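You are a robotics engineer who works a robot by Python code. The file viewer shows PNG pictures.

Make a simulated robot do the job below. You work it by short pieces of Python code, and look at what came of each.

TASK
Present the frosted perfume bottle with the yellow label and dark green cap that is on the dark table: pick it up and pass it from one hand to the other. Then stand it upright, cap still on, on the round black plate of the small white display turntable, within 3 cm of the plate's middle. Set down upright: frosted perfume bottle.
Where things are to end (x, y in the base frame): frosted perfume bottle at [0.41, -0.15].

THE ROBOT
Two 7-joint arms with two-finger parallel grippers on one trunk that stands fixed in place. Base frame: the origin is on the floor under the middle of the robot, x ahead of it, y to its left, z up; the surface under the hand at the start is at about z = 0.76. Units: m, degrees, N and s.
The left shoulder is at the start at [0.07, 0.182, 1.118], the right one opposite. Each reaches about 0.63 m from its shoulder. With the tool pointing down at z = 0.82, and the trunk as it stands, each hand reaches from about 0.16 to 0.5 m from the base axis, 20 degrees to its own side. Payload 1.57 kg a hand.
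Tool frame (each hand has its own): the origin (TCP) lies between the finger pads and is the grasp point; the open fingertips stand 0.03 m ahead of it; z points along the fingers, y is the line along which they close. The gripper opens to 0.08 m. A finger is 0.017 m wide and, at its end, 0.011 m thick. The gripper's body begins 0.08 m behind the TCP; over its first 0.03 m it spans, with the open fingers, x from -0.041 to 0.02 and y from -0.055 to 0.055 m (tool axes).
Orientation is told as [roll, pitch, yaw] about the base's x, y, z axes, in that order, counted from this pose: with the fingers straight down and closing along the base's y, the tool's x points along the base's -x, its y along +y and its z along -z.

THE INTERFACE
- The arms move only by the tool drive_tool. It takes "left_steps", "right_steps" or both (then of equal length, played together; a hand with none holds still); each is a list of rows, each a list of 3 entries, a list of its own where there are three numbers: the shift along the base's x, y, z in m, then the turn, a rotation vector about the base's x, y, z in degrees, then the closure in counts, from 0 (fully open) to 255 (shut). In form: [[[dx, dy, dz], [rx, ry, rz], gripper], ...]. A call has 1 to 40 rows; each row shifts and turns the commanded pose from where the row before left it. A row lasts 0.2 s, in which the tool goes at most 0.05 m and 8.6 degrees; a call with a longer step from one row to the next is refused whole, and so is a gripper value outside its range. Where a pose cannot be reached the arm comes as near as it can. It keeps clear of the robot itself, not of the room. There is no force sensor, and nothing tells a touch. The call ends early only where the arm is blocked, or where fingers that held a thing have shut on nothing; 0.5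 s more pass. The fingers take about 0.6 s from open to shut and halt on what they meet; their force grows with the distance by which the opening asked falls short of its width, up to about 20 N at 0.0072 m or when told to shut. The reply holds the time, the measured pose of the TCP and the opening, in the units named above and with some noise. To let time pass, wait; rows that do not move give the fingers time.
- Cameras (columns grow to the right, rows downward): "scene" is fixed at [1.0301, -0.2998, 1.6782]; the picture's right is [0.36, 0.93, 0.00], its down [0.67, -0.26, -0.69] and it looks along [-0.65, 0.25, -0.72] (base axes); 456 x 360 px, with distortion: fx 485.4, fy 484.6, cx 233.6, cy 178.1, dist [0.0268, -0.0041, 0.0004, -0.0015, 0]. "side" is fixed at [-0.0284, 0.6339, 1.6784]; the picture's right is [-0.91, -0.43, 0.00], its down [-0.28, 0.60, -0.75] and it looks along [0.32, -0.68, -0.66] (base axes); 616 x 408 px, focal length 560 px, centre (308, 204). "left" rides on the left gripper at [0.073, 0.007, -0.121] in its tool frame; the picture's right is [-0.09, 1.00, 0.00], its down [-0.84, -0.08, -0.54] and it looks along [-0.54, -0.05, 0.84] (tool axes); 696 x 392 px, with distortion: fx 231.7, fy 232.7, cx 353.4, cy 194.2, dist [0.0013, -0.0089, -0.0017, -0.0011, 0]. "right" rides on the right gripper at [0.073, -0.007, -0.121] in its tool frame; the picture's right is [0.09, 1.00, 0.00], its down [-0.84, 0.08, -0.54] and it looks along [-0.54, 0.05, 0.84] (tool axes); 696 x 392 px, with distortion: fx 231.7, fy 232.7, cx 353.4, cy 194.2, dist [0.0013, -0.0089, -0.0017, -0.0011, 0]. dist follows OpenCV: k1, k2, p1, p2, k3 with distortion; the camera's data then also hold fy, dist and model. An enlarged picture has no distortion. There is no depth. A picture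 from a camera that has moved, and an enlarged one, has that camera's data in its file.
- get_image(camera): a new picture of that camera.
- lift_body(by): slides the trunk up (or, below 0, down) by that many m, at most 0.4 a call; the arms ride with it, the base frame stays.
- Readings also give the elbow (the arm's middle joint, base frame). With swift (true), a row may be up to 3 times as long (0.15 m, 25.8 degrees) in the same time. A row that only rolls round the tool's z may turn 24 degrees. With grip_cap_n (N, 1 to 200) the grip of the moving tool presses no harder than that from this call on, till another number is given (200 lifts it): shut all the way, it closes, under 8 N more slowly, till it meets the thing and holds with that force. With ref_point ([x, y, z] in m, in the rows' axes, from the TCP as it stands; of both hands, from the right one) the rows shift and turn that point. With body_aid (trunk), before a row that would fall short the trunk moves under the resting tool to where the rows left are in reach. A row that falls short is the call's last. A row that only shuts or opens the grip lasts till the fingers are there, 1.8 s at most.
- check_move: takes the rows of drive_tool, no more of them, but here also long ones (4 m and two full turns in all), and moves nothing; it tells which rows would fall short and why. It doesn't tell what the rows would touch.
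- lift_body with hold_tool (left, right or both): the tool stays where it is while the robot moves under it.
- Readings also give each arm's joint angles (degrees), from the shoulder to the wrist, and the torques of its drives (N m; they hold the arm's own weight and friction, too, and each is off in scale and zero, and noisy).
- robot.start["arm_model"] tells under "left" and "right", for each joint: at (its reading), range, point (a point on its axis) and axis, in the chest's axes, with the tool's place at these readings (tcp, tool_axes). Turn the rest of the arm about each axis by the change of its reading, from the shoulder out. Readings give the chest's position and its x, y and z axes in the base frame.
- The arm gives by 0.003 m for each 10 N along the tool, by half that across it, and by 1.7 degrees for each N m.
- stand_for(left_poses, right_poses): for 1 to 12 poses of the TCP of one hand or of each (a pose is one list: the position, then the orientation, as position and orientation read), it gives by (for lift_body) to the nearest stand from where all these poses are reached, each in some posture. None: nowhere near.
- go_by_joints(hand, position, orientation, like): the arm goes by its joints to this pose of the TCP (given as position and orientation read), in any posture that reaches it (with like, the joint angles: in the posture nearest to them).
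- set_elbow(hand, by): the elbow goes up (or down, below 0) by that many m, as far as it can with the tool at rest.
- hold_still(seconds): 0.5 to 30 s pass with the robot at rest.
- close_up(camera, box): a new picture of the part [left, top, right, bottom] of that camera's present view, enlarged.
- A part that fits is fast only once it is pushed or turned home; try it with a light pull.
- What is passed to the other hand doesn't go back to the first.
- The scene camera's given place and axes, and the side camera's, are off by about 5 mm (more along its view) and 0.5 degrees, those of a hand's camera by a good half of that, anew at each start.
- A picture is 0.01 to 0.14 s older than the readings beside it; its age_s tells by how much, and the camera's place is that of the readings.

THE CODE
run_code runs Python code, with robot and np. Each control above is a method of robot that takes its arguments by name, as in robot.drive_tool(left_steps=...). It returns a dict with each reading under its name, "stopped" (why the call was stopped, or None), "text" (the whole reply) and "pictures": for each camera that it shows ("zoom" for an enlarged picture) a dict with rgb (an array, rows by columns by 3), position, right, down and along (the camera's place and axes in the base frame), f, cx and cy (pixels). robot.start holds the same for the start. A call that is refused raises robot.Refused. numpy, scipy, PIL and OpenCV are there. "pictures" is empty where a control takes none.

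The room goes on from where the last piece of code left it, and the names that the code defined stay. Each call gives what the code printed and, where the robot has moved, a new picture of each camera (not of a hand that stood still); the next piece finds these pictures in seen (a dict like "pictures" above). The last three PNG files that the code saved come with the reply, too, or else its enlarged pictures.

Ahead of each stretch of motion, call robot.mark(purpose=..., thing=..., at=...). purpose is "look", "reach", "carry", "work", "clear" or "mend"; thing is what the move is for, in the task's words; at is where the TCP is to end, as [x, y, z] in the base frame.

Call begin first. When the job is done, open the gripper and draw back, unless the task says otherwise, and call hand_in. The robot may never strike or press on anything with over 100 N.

Request:
begin()

```text
The code runs in /workdir/runs/start0.
time_s: 0.0
left_position: [0.4404, 0.118, 1.0318]
left_orientation: [0.0, -0.1, 0.2]
left_gripper_width: 0.0798
left_joint angles: [102.8, 16.5, -76.9, 55.5, -89.1, 110.5, -139.3]
left_joint torques: [5.66, 0.2, 1.85, 0.64, -0.03, 0.01, 0.03]
left_elbow: [0.2805, 0.2185, 1.1712]
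right_position: [0.3995, -0.2213, 1.0896]
right_orientation: [0.0, 0.0, -0.1]
right_gripper_width: 0.0799
right_joint angles: [119.5, 38.2, -90.0, 67.4, -74.7, 115.3, -147.4]
right_joint torques: [5.91, -0.43, 3.75, -1.05, -0.02, 0.0, 0.05]
right_elbow: [0.2324, -0.298, 1.209]
trunk travel left (down, up): [-0.756, 0.184]
chest position: [0.004, -0.0003, 1.1185]
chest axes: [[1.0, 0.0004, -0.0033], [-0.0004, 1.0, 0.0006], [0.0033, -0.0006, 1.0]]
at 0 s; pictures: scene, right, left, side
```

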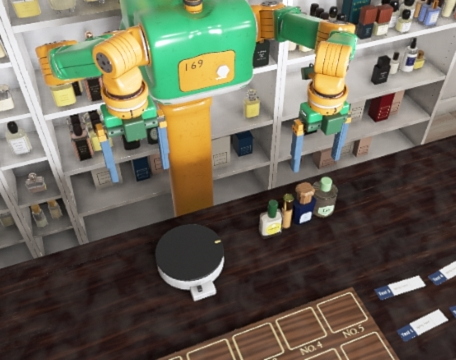

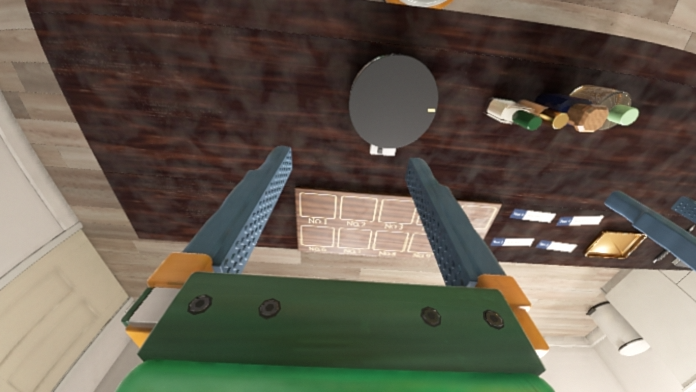

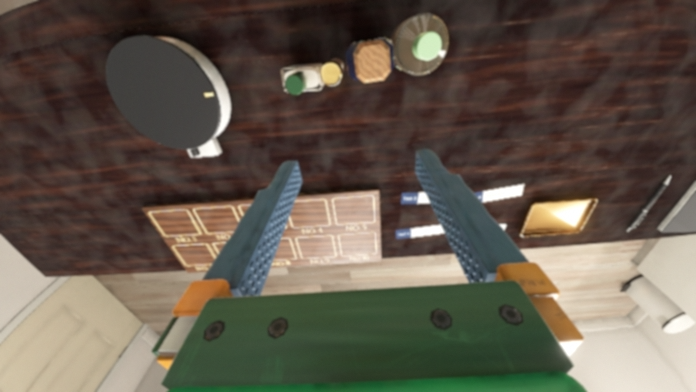

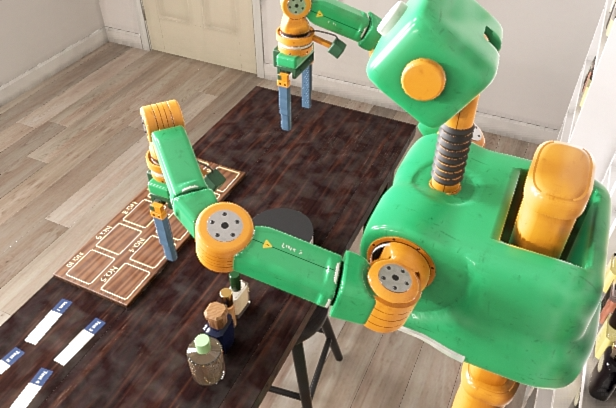

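```python
from PIL import Image
import json
S=robot.start
print(S.keys())
print(S['text'])
for k,p in S['pictures'].items():
    print(k,{a:b for a,b in p.items() if a!='rgb'})
print(S['arm_model'])
Z={}
Z['scene']=robot.close_up(camera='scene',box=[245,165,345,250])['pictures']['zoom']
Z['left']=robot.close_up(camera='left',box=[260,10,460,120])['pictures']['zoom']
Z['right']=robot.close_up(camera='right',box=[470,65,650,155])['pictures']['zoom']
for k,p in Z.items():
    print(k,p['rgb'].shape,{a:b for a,b in p.items() if a!='rgb'})
    Image.fromarray(p['rgb']).save(f'z_{k}.png')
```

```text
dict_keys(['stopped', 'text', 'time_s', 'left_position', 'left_orientation', 'left_gripper_width', 'left_joint angles', 'left_joint torques', 'left_elbow', 'right_position', 'right_orientation', 'right_gripper_width', 'right_joint angles', 'right_joint torques', 'right_elbow', 'trunk travel left (down, up)', 'chest position', 'chest axes', 'pictures', 'arm_model'])
time_s: 0.0
left_position: [0.4404, 0.118, 1.0318]
left_orientation: [0.0, -0.1, 0.2]
left_gripper_width: 0.0798
left_joint angles: [102.8, 16.5, -76.9, 55.5, -89.1, 110.5, -139.3]
left_joint torques: [5.66, 0.2, 1.85, 0.64, -0.03, 0.01, 0.03]
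left_elbow: [0.2805, 0.2185, 1.1712]
right_position: [0.3995, -0.2213, 1.0896]
right_orientation: [0.0, 0.0, -0.1]
right_gripper_width: 0.0799
right_joint angles: [119.5, 38.2, -90.0, 67.4, -74.7, 115.3, -147.4]
right_joint torques: [5.91, -0.43, 3.75, -1.05, -0.02, 0.0, 0.05]
right_elbow: [0.2324, -0.298, 1.209]
trunk travel left (down, up): [-0.756, 0.184]
chest position: [0.004, -0.0003, 1.1185]
chest axes: [[1.0, 0.0004, -0.0033], [-0.0004, 1.0, 0.0006], [0.0033, -0.0006, 1.0]]
scene {'position': array([ 1.0301, -0.2998,  1.6782]), 'right': array([0.363 , 0.9318, 0.    ]), 'down': array([ 0.671 , -0.2614, -0.6938]), 'along': array([-0.6465,  0.2519, -0.7202]), 'f': 485.4, 'cx': 233.6, 'cy': 178.1, 'fy': 484.6, 'dist': array([ 0.0268, -0.0041,  0.0004, -0.0015,  0.    ]), 'model': 'radial', 'age_s': 0.096}
right {'position': array([ 0.3256, -0.2286,  1.2113]), 'right': array([-0.0931,  0.9957,  0.0014]), 'down': array([0.8372, 0.0775, 0.5414]), 'along': array([ 0.539 ,  0.0515, -0.8408]), 'f': 231.7, 'cx': 353.4, 'cy': 194.2, 'fy': 232.7, 'dist': array([ 0.0013, -0.0089, -0.0017, -0.0011,  0.    ]), 'model': 'radial', 'age_s': 0.033}
left {'position': array([0.3674, 0.1228, 1.1526]), 'right': array([8.830e-02, 9.961e-01, 9.000e-04]), 'down': array([ 0.8381, -0.0747,  0.5404]), 'along': array([ 0.5384, -0.047 , -0.8413]), 'f': 231.7, 'cx': 353.4, 'cy': 194.2, 'fy': 232.7, 'dist': array([ 0.0013, -0.0089, -0.0017, -0.0011,  0.    ]), 'model': 'radial', 'age_s': 0.03}
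side {'position': array([-0.0284,  0.6339,  1.6784]), 'right': array([-0.9051, -0.4252,  0.    ]), 'down': array([-0.2825,  0.6014, -0.7473]), 'along': array([ 0.3177, -0.6764, -0.6644]), 'f': 560.5, 'cx': 308.0, 'cy': 204.0, 'age_s': 0.039}
{'left': {'at': [102.77, 16.52, -76.94, 55.52, -89.14, 110.53, -139.29], 'range': [[-66.0, 170.0], [-23.0, 147.0], [-147.0, 147.0], [2.0, 144.0], [-164.0, 164.0], [-115.0, 115.0], [-172.0, 172.0]], 'point': [[0.0663, 0.1304, 0.0], [0.0663, 0.1827, -0.0001], [0.1275, 0.2013, 0.014], [0.2752, 0.2239, 0.0532], [0.3355, 0.2017, 0.0765], [0.4327, 0.1183, 0.1251], [0.433, 0.1182, 0.0701]], 'axis': [[0.0, -1.0, 0.0006], [-0.2244, 0.0005, 0.9745], [-0.9343, -0.2845, -0.215], [0.2812, -0.2172, -0.9348], [-0.7097, 0.6086, -0.3549], [0.6502, 0.7598, 0.0029], [-0.0053, 0.0007, 1.0]], 'slides': [False, False, False, False, False, False, False], 'tcp': [0.4339, 0.1181, -0.0849], 'tool_axes': [[-1.0, -0.0028, -0.0053], [-0.0028, 1.0, -0.0007], [0.0053, -0.0007, -1.0]]}, 'right': {'at': [119.51, 38.22, -90.01, 67.36, -74.7, 115.29, -147.35], 'range': [[-66.0, 170.0], [-23.0, 147.0], [-147.0, 147.0], [2.0, 144.0], [-164.0, 164.0], [-115.0, 115.0], [-172.0, 172.0]], 'point': [[0.0663, -0.1292, 0.0001], [0.0663, -0.1814, 0.0001], [0.111, -0.2219, 0.0257], [0.2273, -0.2989, 0.0921], [0.2857, -0.287, 0.1254], [0.3898, -0.2202, 0.1847], [0.3901, -0.2202, 0.1297]], 'axis': [[0.0, -1.0, 0.0006], [0.4955, -0.0005, -0.8686], [0.6824, -0.6185, 0.3896], [-0.4954, 0.0006, 0.8687], [0.7587, 0.4872, 0.4324], [-0.5387, 0.8425, -0.004], [0.007, -0.0003, -1.0]], 'slides': [False, False, False, False, False, False, False], 'tcp': [0.3912, -0.2203, -0.0253], 'tool_axes': [[-1.0, 0.0009, -0.007], [0.0009, 1.0, -0.0003], [0.007, -0.0003, -1.0]]}}
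scene (360, 456, 3) {'position': array([ 1.0301, -0.2998,  1.6782]), 'right': array([0.363 , 0.9318, 0.    ]), 'down': array([ 0.671 , -0.2614, -0.6938]), 'along': array([-0.6465,  0.2519, -0.7202]), 'f': 2052.4, 'cx': -31.7, 'cy': 55.4, 'age_s': 0.096}
left (390, 696, 3) {'position': array([0.3674, 0.1228, 1.1526]), 'right': array([8.830e-02, 9.961e-01, 9.000e-04]), 'down': array([ 0.8381, -0.0747,  0.5404]), 'along': array([ 0.5384, -0.047 , -0.8413]), 'f': 804.7, 'cx': 323.8, 'cy': 641.5, 'age_s': 0.03}
right (390, 696, 3) {'position': array([ 0.3256, -0.2286,  1.2113]), 'right': array([-0.0931,  0.9957,  0.0014]), 'down': array([0.8372, 0.0775, 0.5414]), 'along': array([ 0.539 ,  0.0515, -0.8408]), 'f': 840.3, 'cx': -423.5, 'cy': 506.0, 'age_s': 0.033}
at 0 s; pictures: z_scene.png, z_left.png, z_right.png
```

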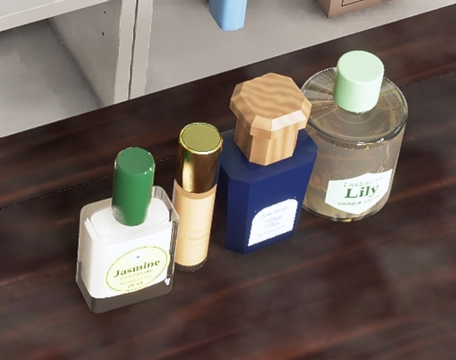

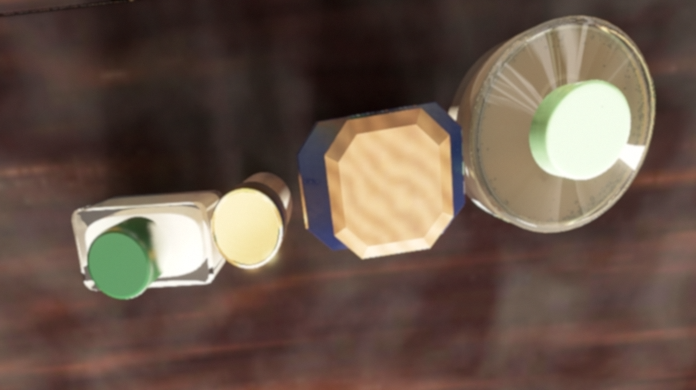

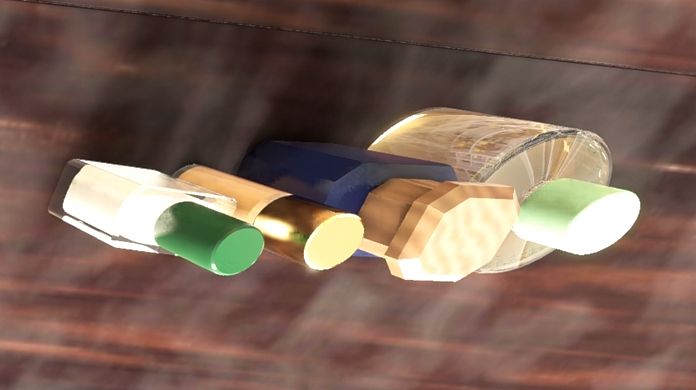

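```python
Z['side']=robot.close_up(camera='side',box=[175,260,285,390])['pictures']['zoom']
Z['scene2']=robot.close_up(camera='scene',box=[240,190,310,245])['pictures']['zoom']
Z['sceneT']=robot.close_up(camera='scene',box=[135,212,245,305])['pictures']['zoom']
for k in ['side','scene2','sceneT']:
    p=Z[k]
    print(k,p['rgb'].shape,{a:b for a,b in p.items() if a!='rgb'})
    im=Image.fromarray(p['rgb']); im.resize((im.width*2,im.height*2),Image.LANCZOS).save(f'z_{k}.png')
```

```text
side (408, 616, 3) {'position': array([-0.0284,  0.6339,  1.6784]), 'right': array([-0.9051, -0.4252,  0.    ]), 'down': array([-0.2825,  0.6014, -0.7473]), 'along': array([ 0.3177, -0.6764, -0.6644]), 'f': 1759.1, 'cx': 552.8, 'cy': -175.8, 'age_s': 0.039}
scene2 (360, 456, 3) {'position': array([ 1.0301, -0.2998,  1.6782]), 'right': array([0.363 , 0.9318, 0.    ]), 'down': array([ 0.671 , -0.2614, -0.6938]), 'along': array([-0.6465,  0.2519, -0.7202]), 'f': 3163.5, 'cx': -41.8, 'cy': -77.2, 'age_s': 0.096}
sceneT (360, 456, 3) {'position': array([ 1.0301, -0.2998,  1.6782]), 'right': array([0.363 , 0.9318, 0.    ]), 'down': array([ 0.671 , -0.2614, -0.6938]), 'along': array([-0.6465,  0.2519, -0.7202]), 'f': 1876.8, 'cx': 396.0, 'cy': -131.1, 'age_s': 0.096}
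at 0 s; pictures: z_side.png, z_scene2.png, z_sceneT.png
```

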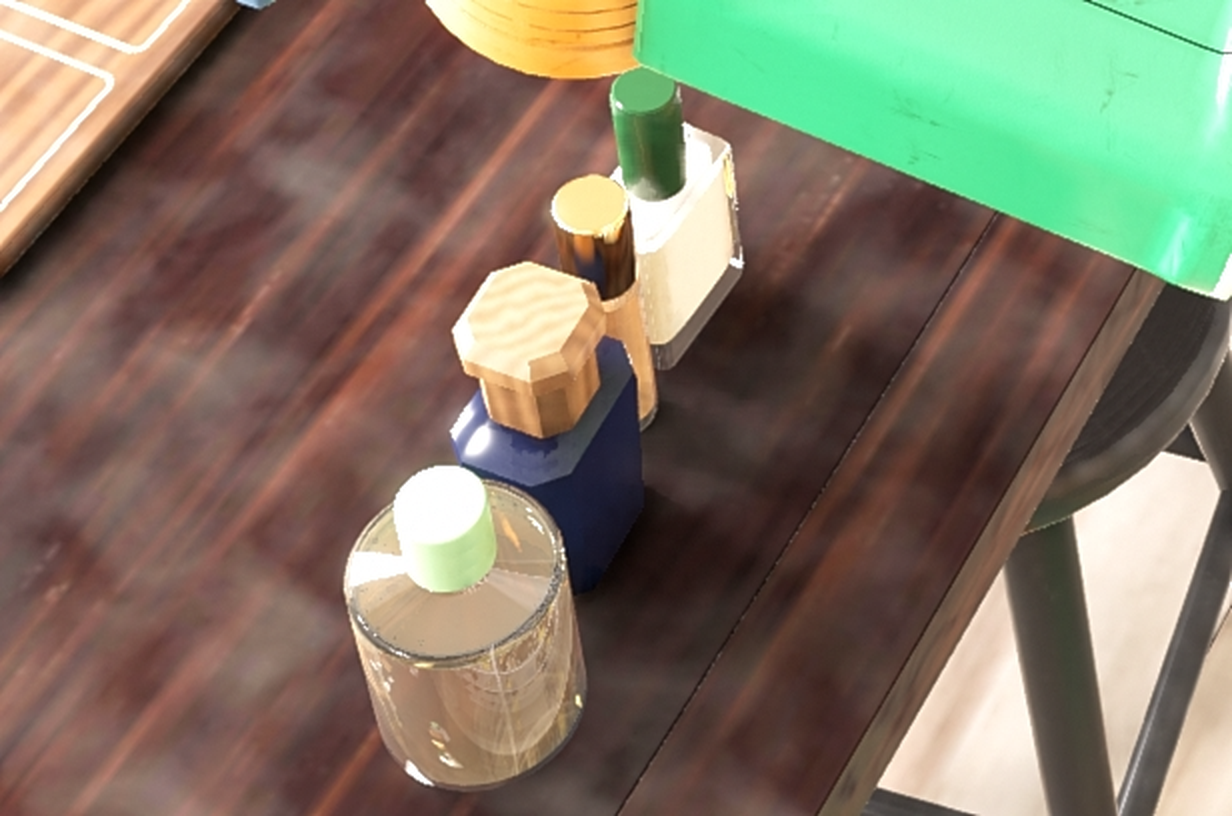

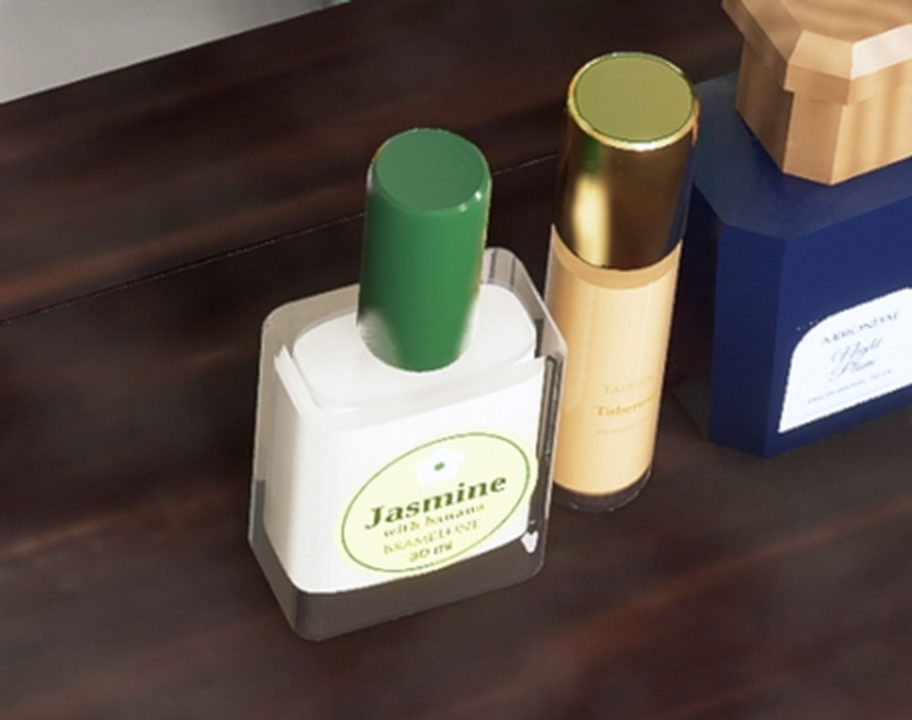

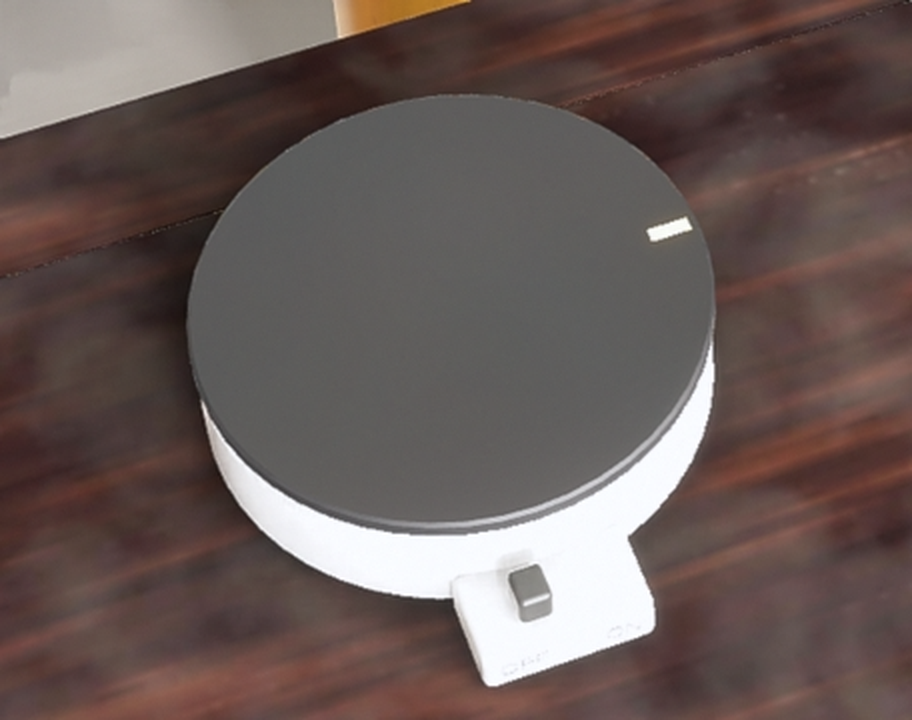

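```python
def ray(p,u,v):
    d=np.array(p['right'])*(u-p['cx'])/p['f']+np.array(p['down'])*(v-p['cy'])/p.get('fy',p['f'])+np.array(p['along'])
    return np.array(p['position'],float),d/np.linalg.norm(d)
def tri(rs):
    A=np.zeros((3,3));b=np.zeros(3)
    for o,d in rs:
        M=np.eye(3)-np.outer(d,d);A+=M;b+=M@o
    X=np.linalg.solve(A,b)
    return X,[round(float(np.linalg.norm(np.cross(X-o,d))),4) for o,d in rs]
def onz(p,u,v,z):
    o,d=ray(p,u,v);return o+d*(z-o[2])/d[2]
def proj(p,X):
    X=np.atleast_2d(X)-p['position']
    x=X@p['right']/(X@p['along']);y=X@p['down']/(X@p['along'])
    if 'dist' in p:
        k1,k2,p1,p2,k3=p['dist'];r2=x*x+y*y;s=1+k1*r2+k2*r2*r2
        x,y=x*s+2*p1*x*y+p2*(r2+2*x*x),y*s+p1*(r2+2*y*y)+2*p2*x*y
    return np.c_[x*p['f']+p['cx'],y*p.get('fy',p['f'])+p['cy']]
np.set_printoptions(precision=4,suppress=True)
print('cap top',tri([ray(Z['scene2'],430/2,167/2),ray(Z['side'],645/2,91/2),ray(Z['left'],119,265),ray(Z['right'],239,251)]))
print('cap top hands',tri([ray(Z['left'],119,265),ray(Z['right'],239,251)]))
print('gold top',tri([ray(Z['scene2'],633/2,98/2),ray(Z['side'],590/2,204/2),ray(Z['left'],246,227),ray(Z['right'],334,241)]))
print('gold top hands',tri([ray(Z['left'],246,227),ray(Z['right'],334,241)]))
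print('lily top',tri([ray(Z['scene'],360,67),ray(Z['side'],441/2,504/2),ray(Z['left'],589,129),ray(Z['right'],603,222)]))
print('wood top',tri([ray(Z['scene'],270,97),ray(Z['side'],527/2,313/2),ray(Z['left'],392,188),ray(Z['right'],465,232)]))
Z['leftT']=robot.close_up(camera='left',box=[80,25,270,170])['pictures']['zoom']
Z['rightT']=robot.close_up(camera='right',box=[320,45,470,165])['pictures']['zoom']
Z['left2']=robot.close_up(camera='left',box=[265,50,365,110])['pictures']['zoom']
Z['right2']=robot.close_up(camera='right',box=[475,85,575,140])['pictures']['zoom']
def sv(k,s=2):
    im=Image.fromarray(Z[k]['rgb']); im.resize((im.width*s,im.height*s),Image.LANCZOS).save(f'z_{k}.png')
for k in ['right2','leftT','rightT','left2']: sv(k)
```

```text
cap top (array([0.3999, 0.0482, 0.8628]), [0.0082, 0.0023, 0.0042, 0.0045])
cap top hands (array([0.3994, 0.0528, 0.8638]), [0.0006, 0.0006])
gold top (array([0.3937, 0.0902, 0.8577]), [0.0085, 0.0031, 0.005, 0.0039])
gold top hands (array([0.3929, 0.0952, 0.8575]), [0.0004, 0.0004])
lily top (array([0.3763, 0.1976, 0.857 ]), [0.0101, 0.0027, 0.007, 0.0031])
wood top (array([0.3854, 0.1363, 0.8639]), [0.0096, 0.0036, 0.0065, 0.0039])
at 0 s; pictures: z_leftT.png, z_rightT.png, z_left2.png
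```

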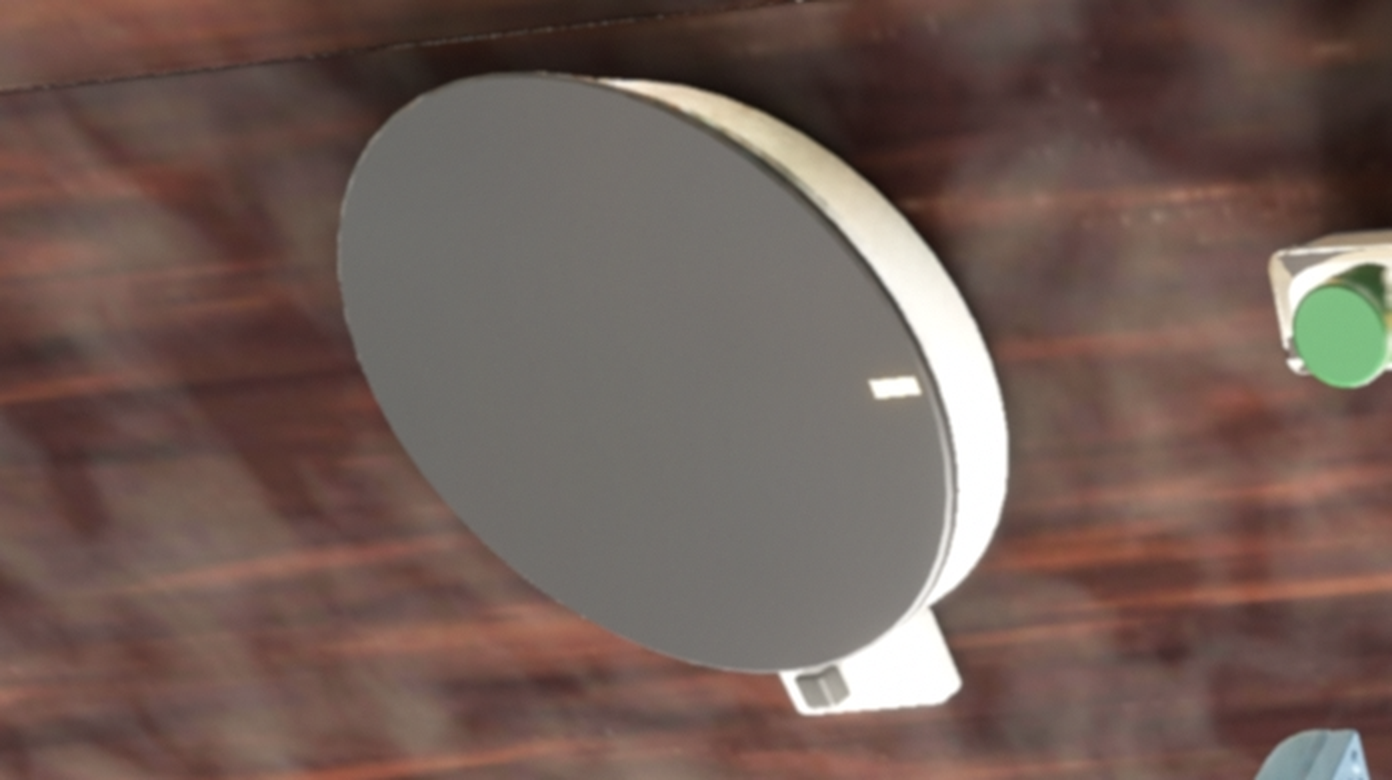

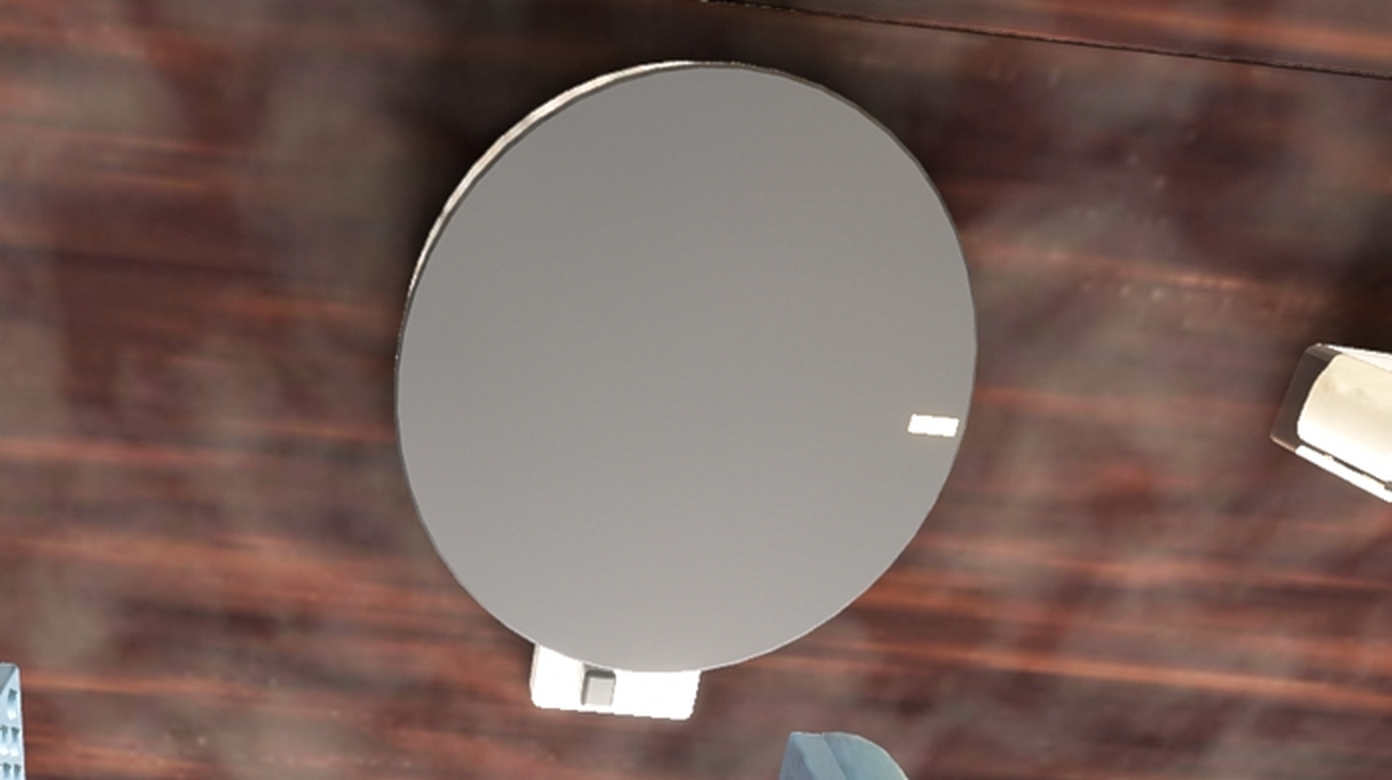

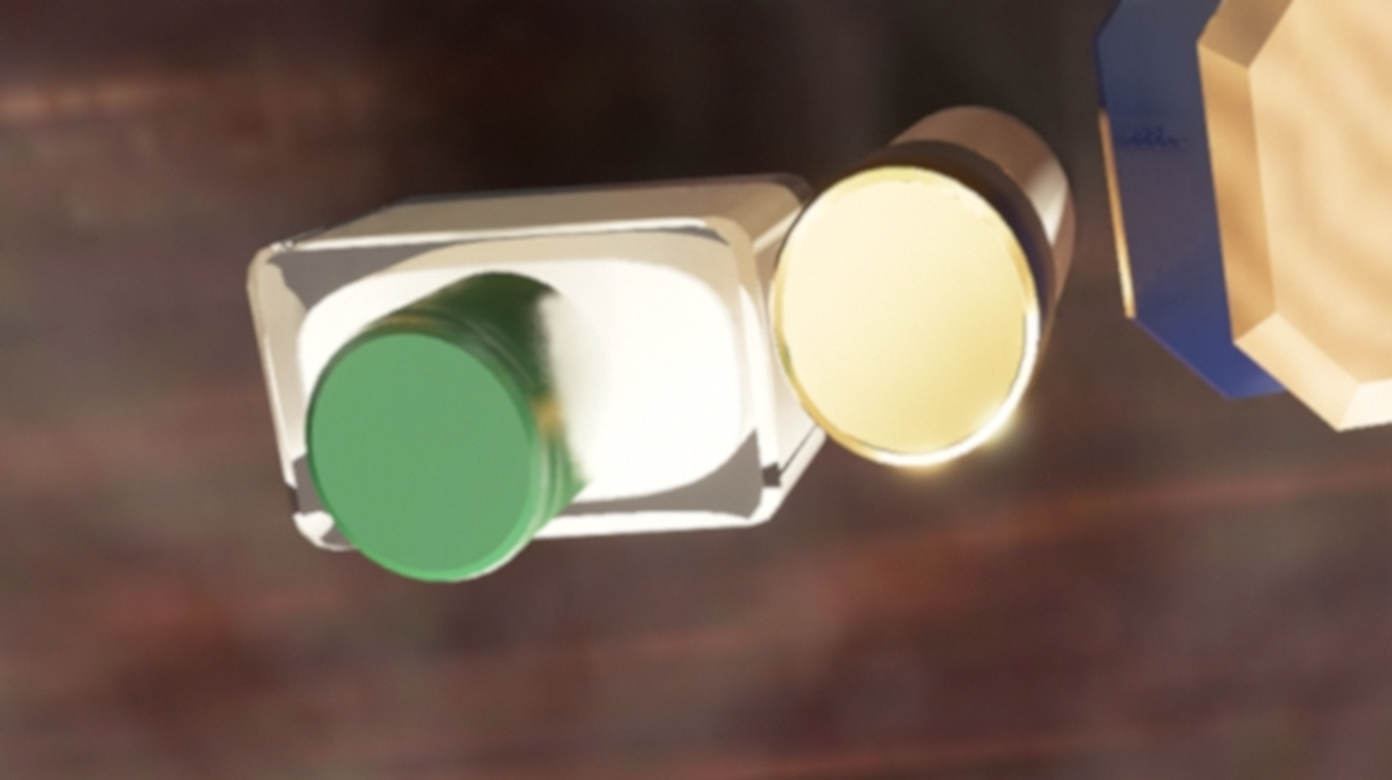

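View /workdir/runs/start0/z_right2.png

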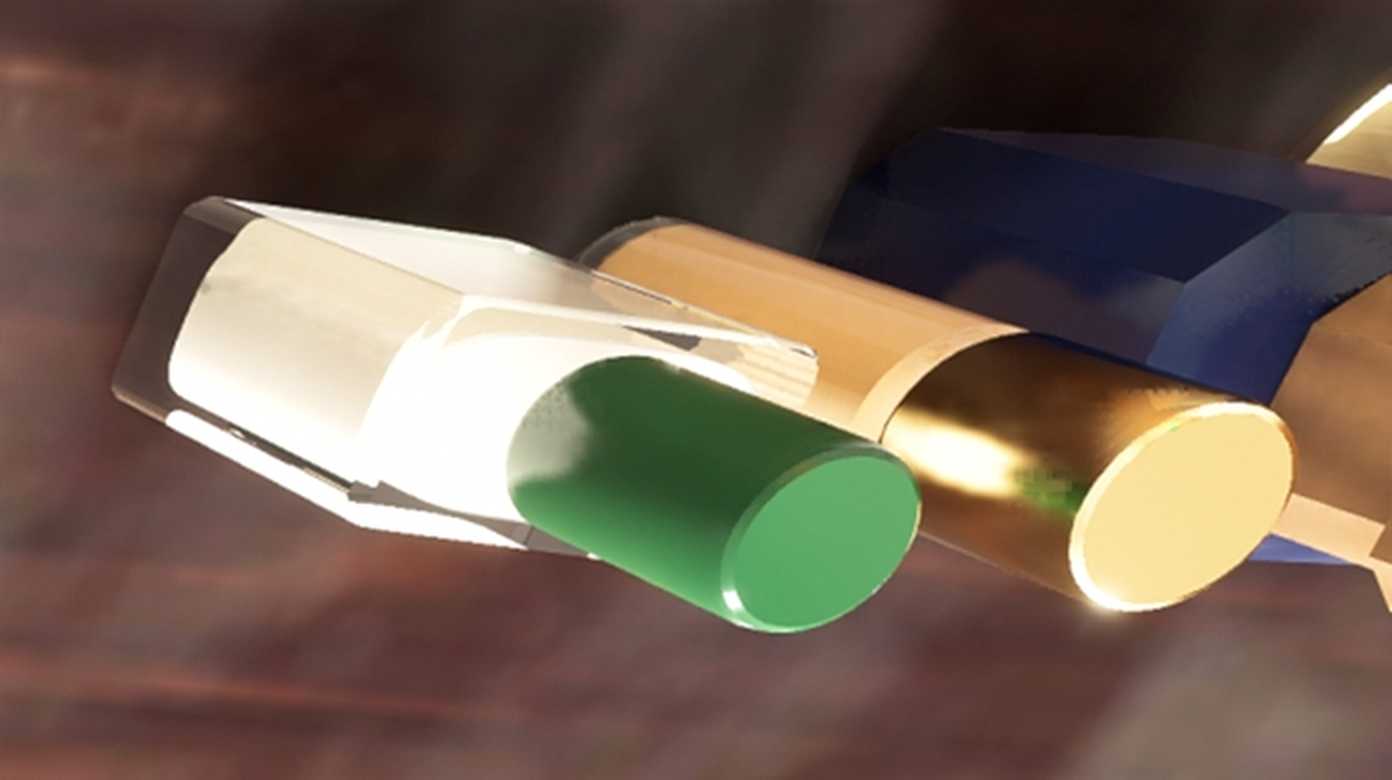

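```python
def R2(k,u,v): return ray(Z[k],u/2,v/2)
def O2(k,u,v,z): return onz(Z[k],u/2,v/2,z)
print('mark',tri([R2('leftT',894,387),R2('rightT',933,425)]), tri([R2('leftT',894,387),R2('rightT',933,425),R2('sceneT',669,230)]))
print('switch',tri([R2('leftT',815,688),R2('rightT',598,690)]))
print('cap',tri([R2('left2',422,456),R2('right2',826,542)]))
print('gold',tri([R2('left2',903,315),R2('right2',1185,507)]))
# body top corners
print('near-left(-x,-y) top',tri([R2('left2',255,255),R2('right2',455,297)]))
print('(-x,+y) top',tri([R2('left2',735,225),R2('right2',815,352)]))
print('(+x,-y) top',tri([R2('left2',308,540),R2('right2',352,510)]))
print('(-x,-y) bottom',tri([R2('left2',400,203),R2('right2',205,199)]))
print('(-x,+y) bottom',tri([R2('left2',805,180),R2('right2',520,242)]))
for z in (0.79,0.795,0.80):
    for k,pts in (('rightT',[(720,66),(977,350),(660,671),(397,385),(900,155),(880,580),(480,600),(500,160)]),('leftT',[(510,73),(338,260),(760,670),(948,500),(460,520),(830,225),(400,115),(900,622)]),('sceneT',[(460,95),(188,330),(714,290),(440,523),(270,160),(640,155),(640,440),(260,465)])):
        P=np.array([O2(k,u,v,z) for u,v in pts])[:,:2]
        c=np.linalg.lstsq(np.c_[2*P,np.ones(len(P))],(P**2).sum(1),rcond=None)[0]
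        print(z,k,c[:2],np.sqrt(c[2]+c[0]**2+c[1]**2))
# scene camera: heights along the bottle
for nm,(u,v) in dict(captop=(430,167),capbase=(415,330),frontL_bot=(310,640),frontR_bot=(541,570),frontL_top=(322,420),frontR_top=(565,350),backL_top=(266,315),backR_top=(505,250),backL_bot=(250,540)).items():
    print(nm,[O2('scene2',u,v,z) for z in ((0.76,0.765) if 'bot' in nm else (0.86,0.865) if nm=='captop' else (0.82,0.825))])
```

```text
mark (array([ 0.4084, -0.0858,  0.8004]), [0.0007, 0.0007]) (array([ 0.4089, -0.0899,  0.7957]), [0.0013, 0.0055, 0.0062])
switch (array([ 0.4961, -0.1594,  0.7841]), [0.0005, 0.0005])
cap (array([0.3994, 0.0525, 0.864 ]), [0.0007, 0.0007])
gold (array([0.393 , 0.0953, 0.8579]), [0.0004, 0.0004])
near-left(-x,-y) top (array([0.3853, 0.0295, 0.8194]), [0.0008, 0.0008])
(-x,+y) top (array([0.3872, 0.0764, 0.8182]), [0.0005, 0.0005])
(+x,-y) top (array([0.4109, 0.0283, 0.8193]), [0.001, 0.001])
(-x,-y) bottom (array([0.3852, 0.0302, 0.7583]), [0.0006, 0.0006])
(-x,+y) bottom (array([0.387 , 0.0766, 0.7564]), [0.0008, 0.0008])
0.79 rightT [ 0.4101 -0.15  ] 0.07660112350955167
0.79 leftT [ 0.4099 -0.1603] 0.07799886313259245
0.79 sceneT [ 0.4053 -0.1619] 0.07464004466187536
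0.795 rightT [ 0.4091 -0.151 ] 0.07569201926661978
0.795 leftT [ 0.4094 -0.1564] 0.07692331344791752
0.795 sceneT [ 0.4088 -0.1627] 0.07421986877433988
0.8 rightT [ 0.4081 -0.1519] 0.07478291502368578
0.8 leftT [ 0.4088 -0.1525] 0.07584776376324437
0.8 sceneT [ 0.4123 -0.1635] 0.0737996928868043
captop [array([0.3987, 0.0406, 0.86  ]), array([0.4026, 0.0385, 0.865 ])]
capbase [array([0.4014, 0.039 , 0.82  ]), array([0.4051, 0.0371, 0.825 ])]
frontL_bot [array([0.4163, 0.0153, 0.76  ]), array([0.4196, 0.0136, 0.765 ])]
frontR_bot [array([0.4171, 0.0607, 0.76  ]), array([0.4204, 0.0587, 0.765 ])]
frontL_top [array([0.4139, 0.0157, 0.82  ]), array([0.4175, 0.0138, 0.825 ])]
frontR_top [array([0.415 , 0.0616, 0.82  ]), array([0.4186, 0.0595, 0.825 ])]
backL_top [array([0.3888, 0.016 , 0.82  ]), array([0.3925, 0.0142, 0.825 ])]
backR_top [array([0.3905, 0.0615, 0.82  ]), array([0.3942, 0.0594, 0.825 ])]
backL_bot [array([0.3917, 0.0142, 0.76  ]), array([0.3951, 0.0125, 0.765 ])]
at 0 s; pictures: none, as the robot has not moved
```

```python
from scipy.spatial.transform import Rotation as Rot, Slerp
R0=Rot.from_matrix(np.diag([-1.,1,-1]))
def ori(o): return Rot.from_euler('xyz',o,degrees=True)      # rotation from the reference pose
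def side_ori(az,b):  # fingers towards azimuth az, b deg from straight down, camera on top
    z=np.array([np.cos(np.radians(az))*np.sin(np.radians(b)),np.sin(np.radians(az))*np.sin(np.radians(b)),-np.cos(np.radians(b))])
    x=np.array([0,0,1.])-z*z[2];x/=np.linalg.norm(x)
    return Rot.from_matrix(np.c_[x,np.cross(z,x),z])*R0.inv()
def rows_from(poses,p0,r0):
    out=[]
    for p,r,g in poses:
        out.append([[float(a) for a in np.array(p)-p0],[float(a) for a in (r*r0.inv()).as_rotvec(degrees=True)],int(round(g))]);p0=np.array(p);r0=r
    return out
st=S
def cur(h): return np.array(st[h+'_position']),ori(st[h+'_orientation'])
B=np.array([0.399,0.0525]);H=np.array([0.39,-0.05]);T=np.array([0.409,-0.151])
for az,b in ((45,77),(60,77)):
    rr=side_ori(az,b);zt=(rr*R0).as_matrix()[:,2]
    print(az,b,rr.as_euler('xyz',degrees=True),np.degrees(rr.magnitude()))
    pR,rR=cur('right');pL,rL=cur('left')
    hR=np.r_[H,0.89]
    L=[([*B,0.92],ori([0,0,88]),0),([*B,0.811],ori([0,0,88]),0),([*B,0.87],ori([0,0,88]),170),([*H,0.912],ori([0,0,az+90]),170),([*H,0.912],ori([0,0,az+90]),170),([*H,1.02],ori([0,0,az+90]),90),([0.39,0.12,1.03],ori([0,0,az+90]),90),([0.39,0.12,1.03],ori([0,0,az+90]),90),([0.39,0.12,1.03],ori([0,0,az+90]),90)]
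    Rr=[(pR,rR,0),(pR,rR,0),(pR,rR,0),(hR-0.09*zt,rr,0),(hR,rr,0),(hR,rr,100),([*T,0.86],rr,100),([*T,0.83],rr,100),(np.r_[T,0.84]-0.1*zt,rr,0)]
    r=robot.check_move(left_steps=rows_from(L,pL,rL),right_steps=rows_from(Rr,pR,rR))
    print(r['text'])
Z['g1']=robot.close_up(camera='side',box=[240,0,380,140])['pictures']['zoom']
Z['g2']=robot.close_up(camera='scene',box=[70,40,200,190])['pictures']['zoom']
sv('g1');sv('g2')
```

```text
45 77 [   0.   77. -135.] 145.14591094683837
right hand would fall short: row 4 (row 4: joint 7 at its end (1 is at the shoulder); short by 0.022 m and 15.0 degrees; another posture of the arm reaches the last pose; with body_aid the robot looks for a place from which the rows are in reach)
60 77 [   0.   77. -120.] 133.92866533396938
every row is in reach
at 0 s; pictures: scene, side, z_g1.png, z_g2.png
```

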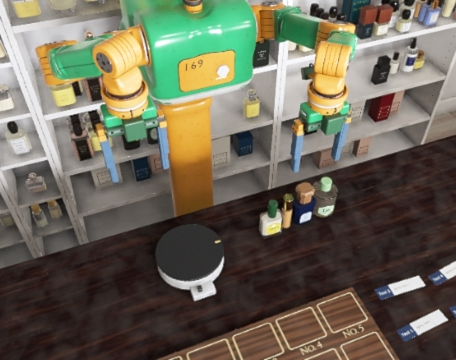

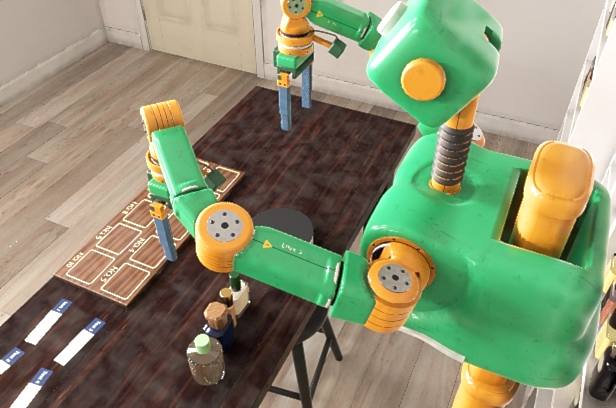

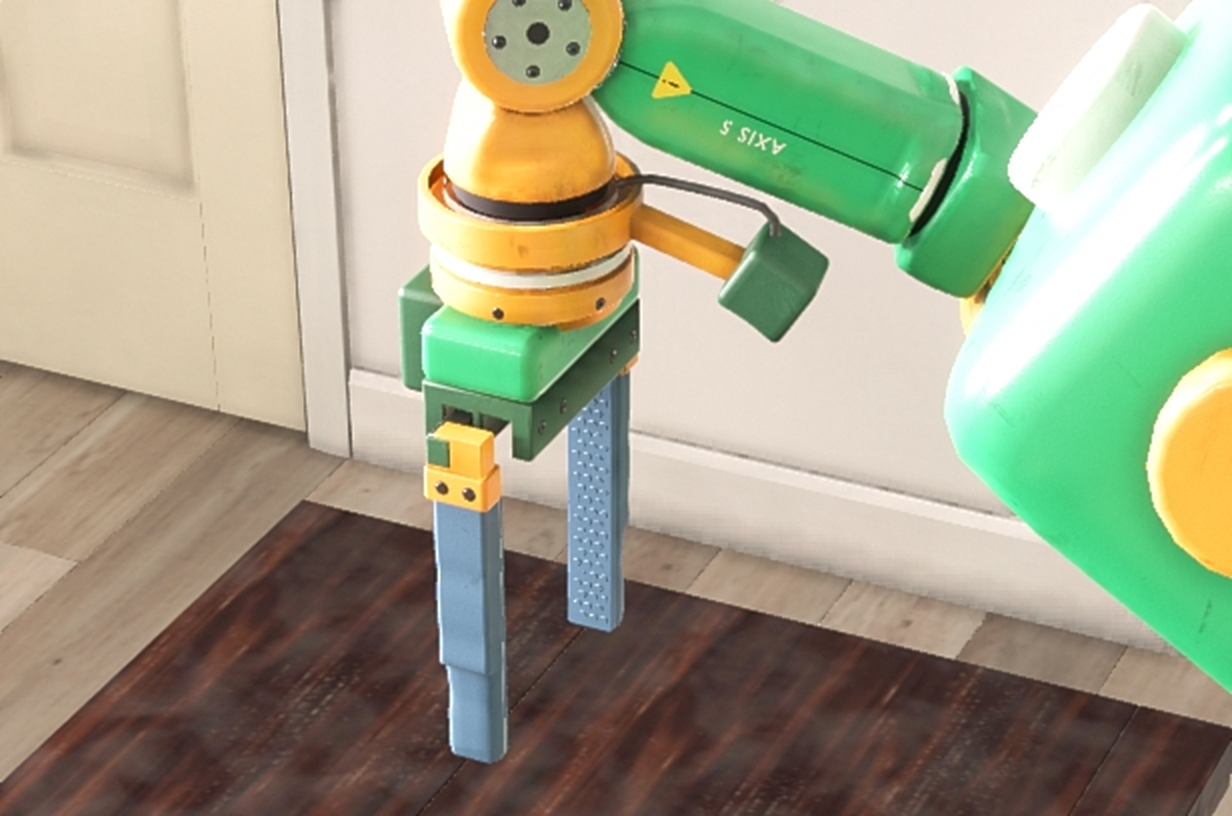

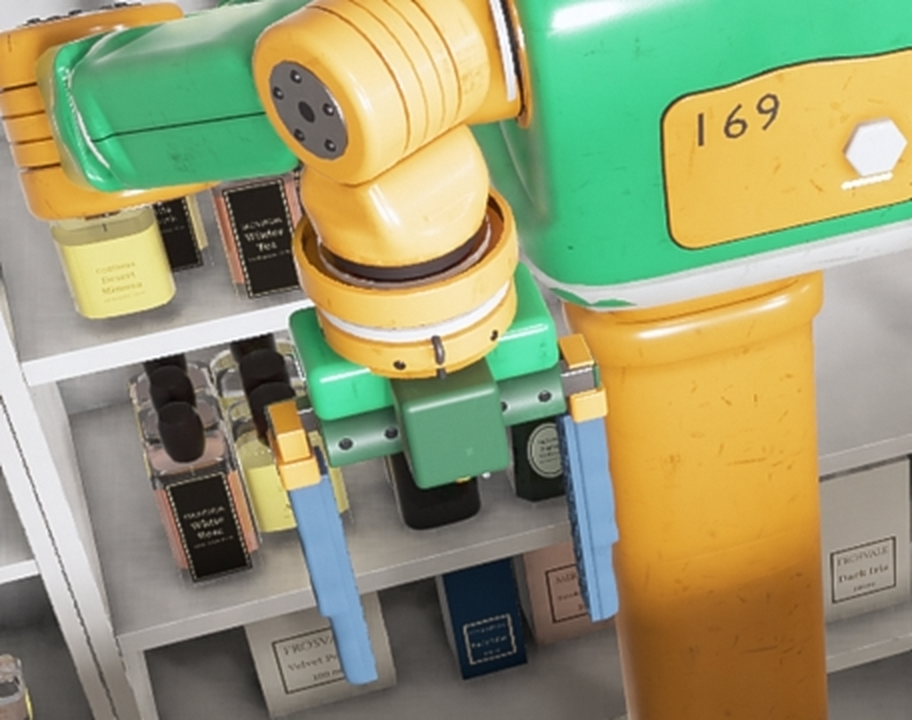

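```python
AM=S['arm_model'];CH=np.array(S['chest position'])
def fk(h,q):
    m=AM[h];R=np.eye(3);t=np.zeros(3);pts=[];axs=[]
    for i in range(7):
        a=np.array(m['axis'][i]);a/=np.linalg.norm(a);p=np.array(m['point'][i])
        pts.append(R@p+t+CH);axs.append(R@a)
        Ri=Rot.from_rotvec(a*np.radians(q[i]-m['at'][i])).as_matrix()
        t=t+R@(p-Ri@p);R=R@Ri
    return R@np.array(m['tcp'])+t+CH,R@np.array(m['tool_axes']).T,np.array(pts),np.array(axs)
def ik(h,q,p,r,it=30):
    q=np.array(q,float);Rt=(r*R0).as_matrix();rg=np.array(AM[h]['range'])
    for _ in range(it):
        P,R,pts,axs=fk(h,q)
        e=np.r_[p-P,0.2*Rot.from_matrix(Rt@R.T).as_rotvec()]
        J=np.vstack([np.cross(axs,P-pts).T,0.2*axs.T])
        q=np.clip(q+np.degrees(J.T@np.linalg.solve(J@J.T+1e-5*np.eye(6),e)),rg[:,0],rg[:,1])
    return q,np.linalg.norm(e),pts
def sim(h,poses):
    q=st[h+'_joint angles'];p0,r0=cur(h)
    for p,r,g in poses:
        sl=Slerp([0,1],Rot.concatenate([r0,r]));mx=0
        for s in np.linspace(0,1,21)[1:]:
            q,e,pts=ik(h,q,p0+(np.array(p)-p0)*s,sl(s),8);mx=max(mx,e)
        print('  ',np.array(p),q.round(0),round(mx,4),'elbow',pts[3].round(2),'wrist',pts[5].round(2));p0=np.array(p);r0=r
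for az,b in ((60,77),(70,77),(90,77)):
    rr=side_ori(az,b);zt=(rr*R0).as_matrix()[:,2];print(az)
    Rr=[(hR-0.09*zt,rr,0),(hR,rr,0),([*T,0.86],rr,100),([*T,0.83],rr,100),(np.r_[T,0.84]-0.1*zt,rr,0)]
    sim('right',Rr)
    print(robot.check_move(right_steps=rows_from(Rr,pR,rR))['text'])
sim('left',L[:7])
```

```text
60
   [ 0.3462 -0.1259  0.9102] [  47.   81.  -90.  114.   21.   28. -146.] 0.0 elbow [ 0.11 -0.39  1.08] wrist [ 0.24 -0.3   0.96]
   [ 0.39 -0.05  0.89] [  46.   60.  -85.  107.   26.   13. -151.] 0.0 elbow [ 0.17 -0.36  1.03] wrist [ 0.29 -0.23  0.94]
   [ 0.409 -0.151  0.86 ] [  52.   63.  -96.   81.   18.   43. -139.] 0.0 elbow [ 0.16 -0.37  1.04] wrist [ 0.31 -0.33  0.91]
   [ 0.409 -0.151  0.83 ] [  48.   57.  -96.   71.   20.   47. -142.] 0.0 elbow [ 0.17 -0.35  1.03] wrist [ 0.31 -0.33  0.88]
   [ 0.3603 -0.2354  0.8625] [  47.   74.  -98.   73.   17.   62. -140.] 0.0 elbow [ 0.13 -0.39  1.06] wrist [ 0.26 -0.41  0.91]
every row is in reach
70
   [ 0.36   -0.1324  0.9102] [  51.   75.  -87.   99.    0.   42. -124.] 0.0 elbow [ 0.13 -0.39  1.07] wrist [ 0.29 -0.32  0.96]
   [ 0.39 -0.05  0.89] [  52.   57.  -88.   96.   -1.   27. -123.] 0.0 elbow [ 0.18 -0.35  1.04] wrist [ 0.32 -0.24  0.94]
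   [ 0.409 -0.151  0.86 ] [  50.   56.  -87.   65.    0.   58. -126.] 0.0 elbow [ 0.18 -0.35  1.03] wrist [ 0.34 -0.34  0.91]
   [ 0.409 -0.151  0.83 ] [  46.   50.  -87.   53.    1.   63. -129.] 0.0 elbow [ 0.19 -0.33  1.01] wrist [ 0.34 -0.34  0.88]
   [ 0.3757 -0.2426  0.8625] [  47.   61.  -87.   46.    1.   81. -128.] 0.0 elbow [ 0.16 -0.36  1.03] wrist [ 0.31 -0.43  0.91]
every row is in reach
90
   [ 0.39   -0.1377  0.9102] [  58.   50.  -79.   56.  -19.   80. -112.] 0.0 elbow [ 0.2  -0.34  1.04] wrist [ 0.39 -0.34  0.96]
   [ 0.39 -0.05  0.89] [  55.   43.  -81.   67.  -21.   62. -109.] 0.0 elbow [ 0.22 -0.31  1.02] wrist [ 0.39 -0.25  0.94]
   [ 0.409 -0.151  0.86 ] [  63.    6.  -80.    2.  -26.  115. -134.] 0.0269 elbow [ 0.23 -0.28  1.01] wrist [ 0.39 -0.37  0.92]
   [ 0.409 -0.151  0.83 ] [  61.   21.  -13.    2.  -93.  106. -137.] 0.3403 elbow [ 0.21 -0.27  0.97] wrist [ 0.39 -0.33  0.9 ]
   [ 0.409  -0.2484  0.8625] [  62.   32.  -26.   12.  -89.  115. -120.] 0.3506 elbow [ 0.15 -0.37  1.03] wrist [ 0.33 -0.45  1.06]
right hand would fall short: row 3, 4, 5 (row 3: the arm is stretched; short by 0.013 m and 0.0 degrees; no clear posture reaches the last pose from here; it does with the tool turned by [-21.0, -5.0, -21.0] degrees about the base axes; with body_aid the robot looks for a place from which the rows are in reach)
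   [0.399  0.0525 0.92  ] [ 86.  16. -82.  79. -95.  97. -30.] 0.0 elbow [0.29 0.22 1.11] wrist [0.4  0.05 1.13]
   [0.399  0.0525 0.811 ] [  73.   14.  -89.   72. -105.   82.  -33.] 0.0 elbow [0.28 0.21 1.05] wrist [0.4  0.05 1.02]
   [0.399  0.0525 0.87  ] [  80.   16.  -85.   78. -100.   90.  -30.] 0.0 elbow [0.28 0.22 1.08] wrist [0.4  0.05 1.08]
   [ 0.39  -0.05   0.912] [  85.  -11.  -81.   53. -100.   96.   33.] 0.0 elbow [0.28 0.12 1.11] wrist [ 0.39 -0.05  1.12]
   [ 0.39  -0.05   0.912] [  85.  -11.  -81.   53. -100.   96.   33.] 0.0 elbow [0.28 0.12 1.11] wrist [ 0.39 -0.05  1.12]
   [ 0.39 -0.05  1.02] [102. -17. -73.  39. -93. 108.  27.] 0.0 elbow [0.27 0.1  1.17] wrist [ 0.39 -0.05  1.23]
   [0.39 0.12 1.03] [ 97.  26. -69.  81. -87. 115.  27.] 0.0006 elbow [0.27 0.26 1.15] wrist [0.39 0.12 1.24]
at 0 s; pictures: scene, side
```

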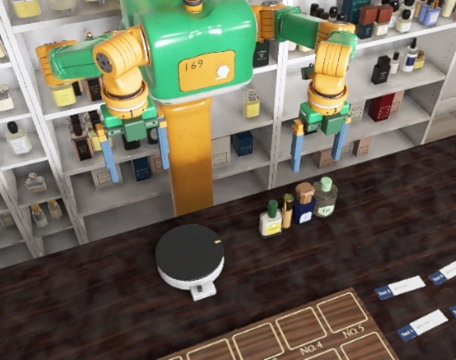

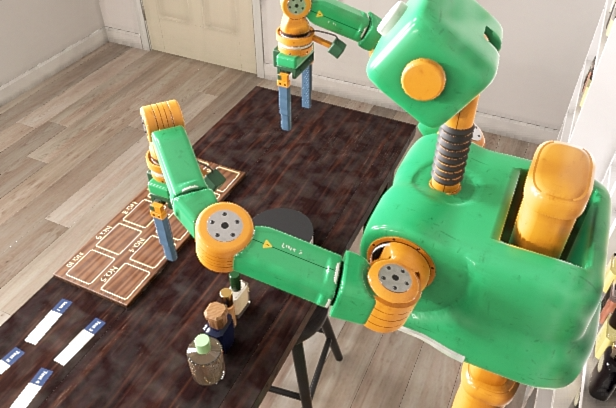

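```python
def ease(n):
    s=np.linspace(0,1,n+1)[1:];return 0.5-0.5*np.cos(np.pi*s)
def bez(P,s):
    P=[np.array(p,float) for p in P]
    while len(P)>1:P=[a+(b-a)*s for a,b in zip(P[:-1],P[1:])]
    return P[0]
def slerp(r0,r1,s): return Slerp([0,1],Rot.concatenate([r0,r1]))(float(np.clip(s,0,1)))
def drive(**k):
    global st
    r=robot.drive_tool(**k);st=r;print(r['text']);return r
pL,rL=cur('left')
rG=ori([0,0,88]);pre=np.r_[B,0.915]
poses=[(bez([pL,np.r_[B,0.99],pre],s),slerp(rL,rG,s),0) for s in ease(10)]
rows=rows_from(poses,pL,rL)
print(max(np.linalg.norm(r[1]) for r in rows))
def trap(n,a=0.25):
    t=(np.arange(n)+0.5)/n;v=np.minimum(1,np.minimum(t,1-t)/a);return np.cumsum(v)/v.sum()
poses=[(bez([pL,np.r_[B,0.99],pre],s),slerp(rL,rG,s),0) for s in trap(14,0.2)]
rows=rows_from(poses,pL,rL)
print(max(np.linalg.norm(r[1]) for r in rows))
robot.mark(purpose='reach',thing='frosted perfume bottle',at=[0.399,0.0525,0.811])
r=drive(left_steps=rows)
uv=proj(r['pictures']['left'],np.r_[B,0.84])[0] if 'left' in r['pictures'] else None
print(uv)
Z['l3']=robot.close_up(camera='left',box=[int(uv[0]-110),int(uv[1]-62),int(uv[0]+110),int(uv[1]+62)])['pictures']['zoom'];sv('l3')
```

```text
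13.565853058726356
7.829303406259466
time_s: 3.8
left_position: [0.3978, 0.0516, 0.9146]
left_orientation: [-0.1, 0.0, 87.9]
left_gripper_width: 0.0798
left_joint angles: [92.8, 16.9, -92.1, 81.0, -87.2, 89.0, -28.2]
left_joint torques: [5.44, 0.82, 3.03, 0.41, 0.05, -0.01, 0.03]
left_elbow: [0.2865, 0.2241, 1.1262]
right_position: [0.3993, -0.2216, 1.0894]
right_orientation: [0.1, 0.1, -0.1]
right_gripper_width: 0.0799
right_joint angles: [119.6, 38.1, -90.0, 67.1, -74.7, 115.5, -147.5]
right_joint torques: [5.96, -0.26, 4.0, -1.08, 0.0, 0.05, 0.08]
right_elbow: [0.233, -0.3017, 1.2107]
left joints allow a turn about the tool's z of: [140.0, -200.0]
trunk travel left (down, up): [-0.756, 0.184]
chest position: [0.0041, -0.0007, 1.118]
chest axes: [[1.0, 0.0, -0.0033], [0.0, 1.0, 0.0008], [0.0033, -0.0008, 1.0]]
None
Traceback (most recent call last):
  File "code7", line 25, in <module>
    Z['l3']=robot.close_up(camera='left',box=[int(uv[0]-110),int(uv[1]-62),int(uv[0]+110),int(uv[1]+62)])['pictures']['zoom'];sv('l3')
                                                  ~~^^^
TypeError: 'NoneType' object is not subscriptable
at 4 s; pictures: scene, left, side
```

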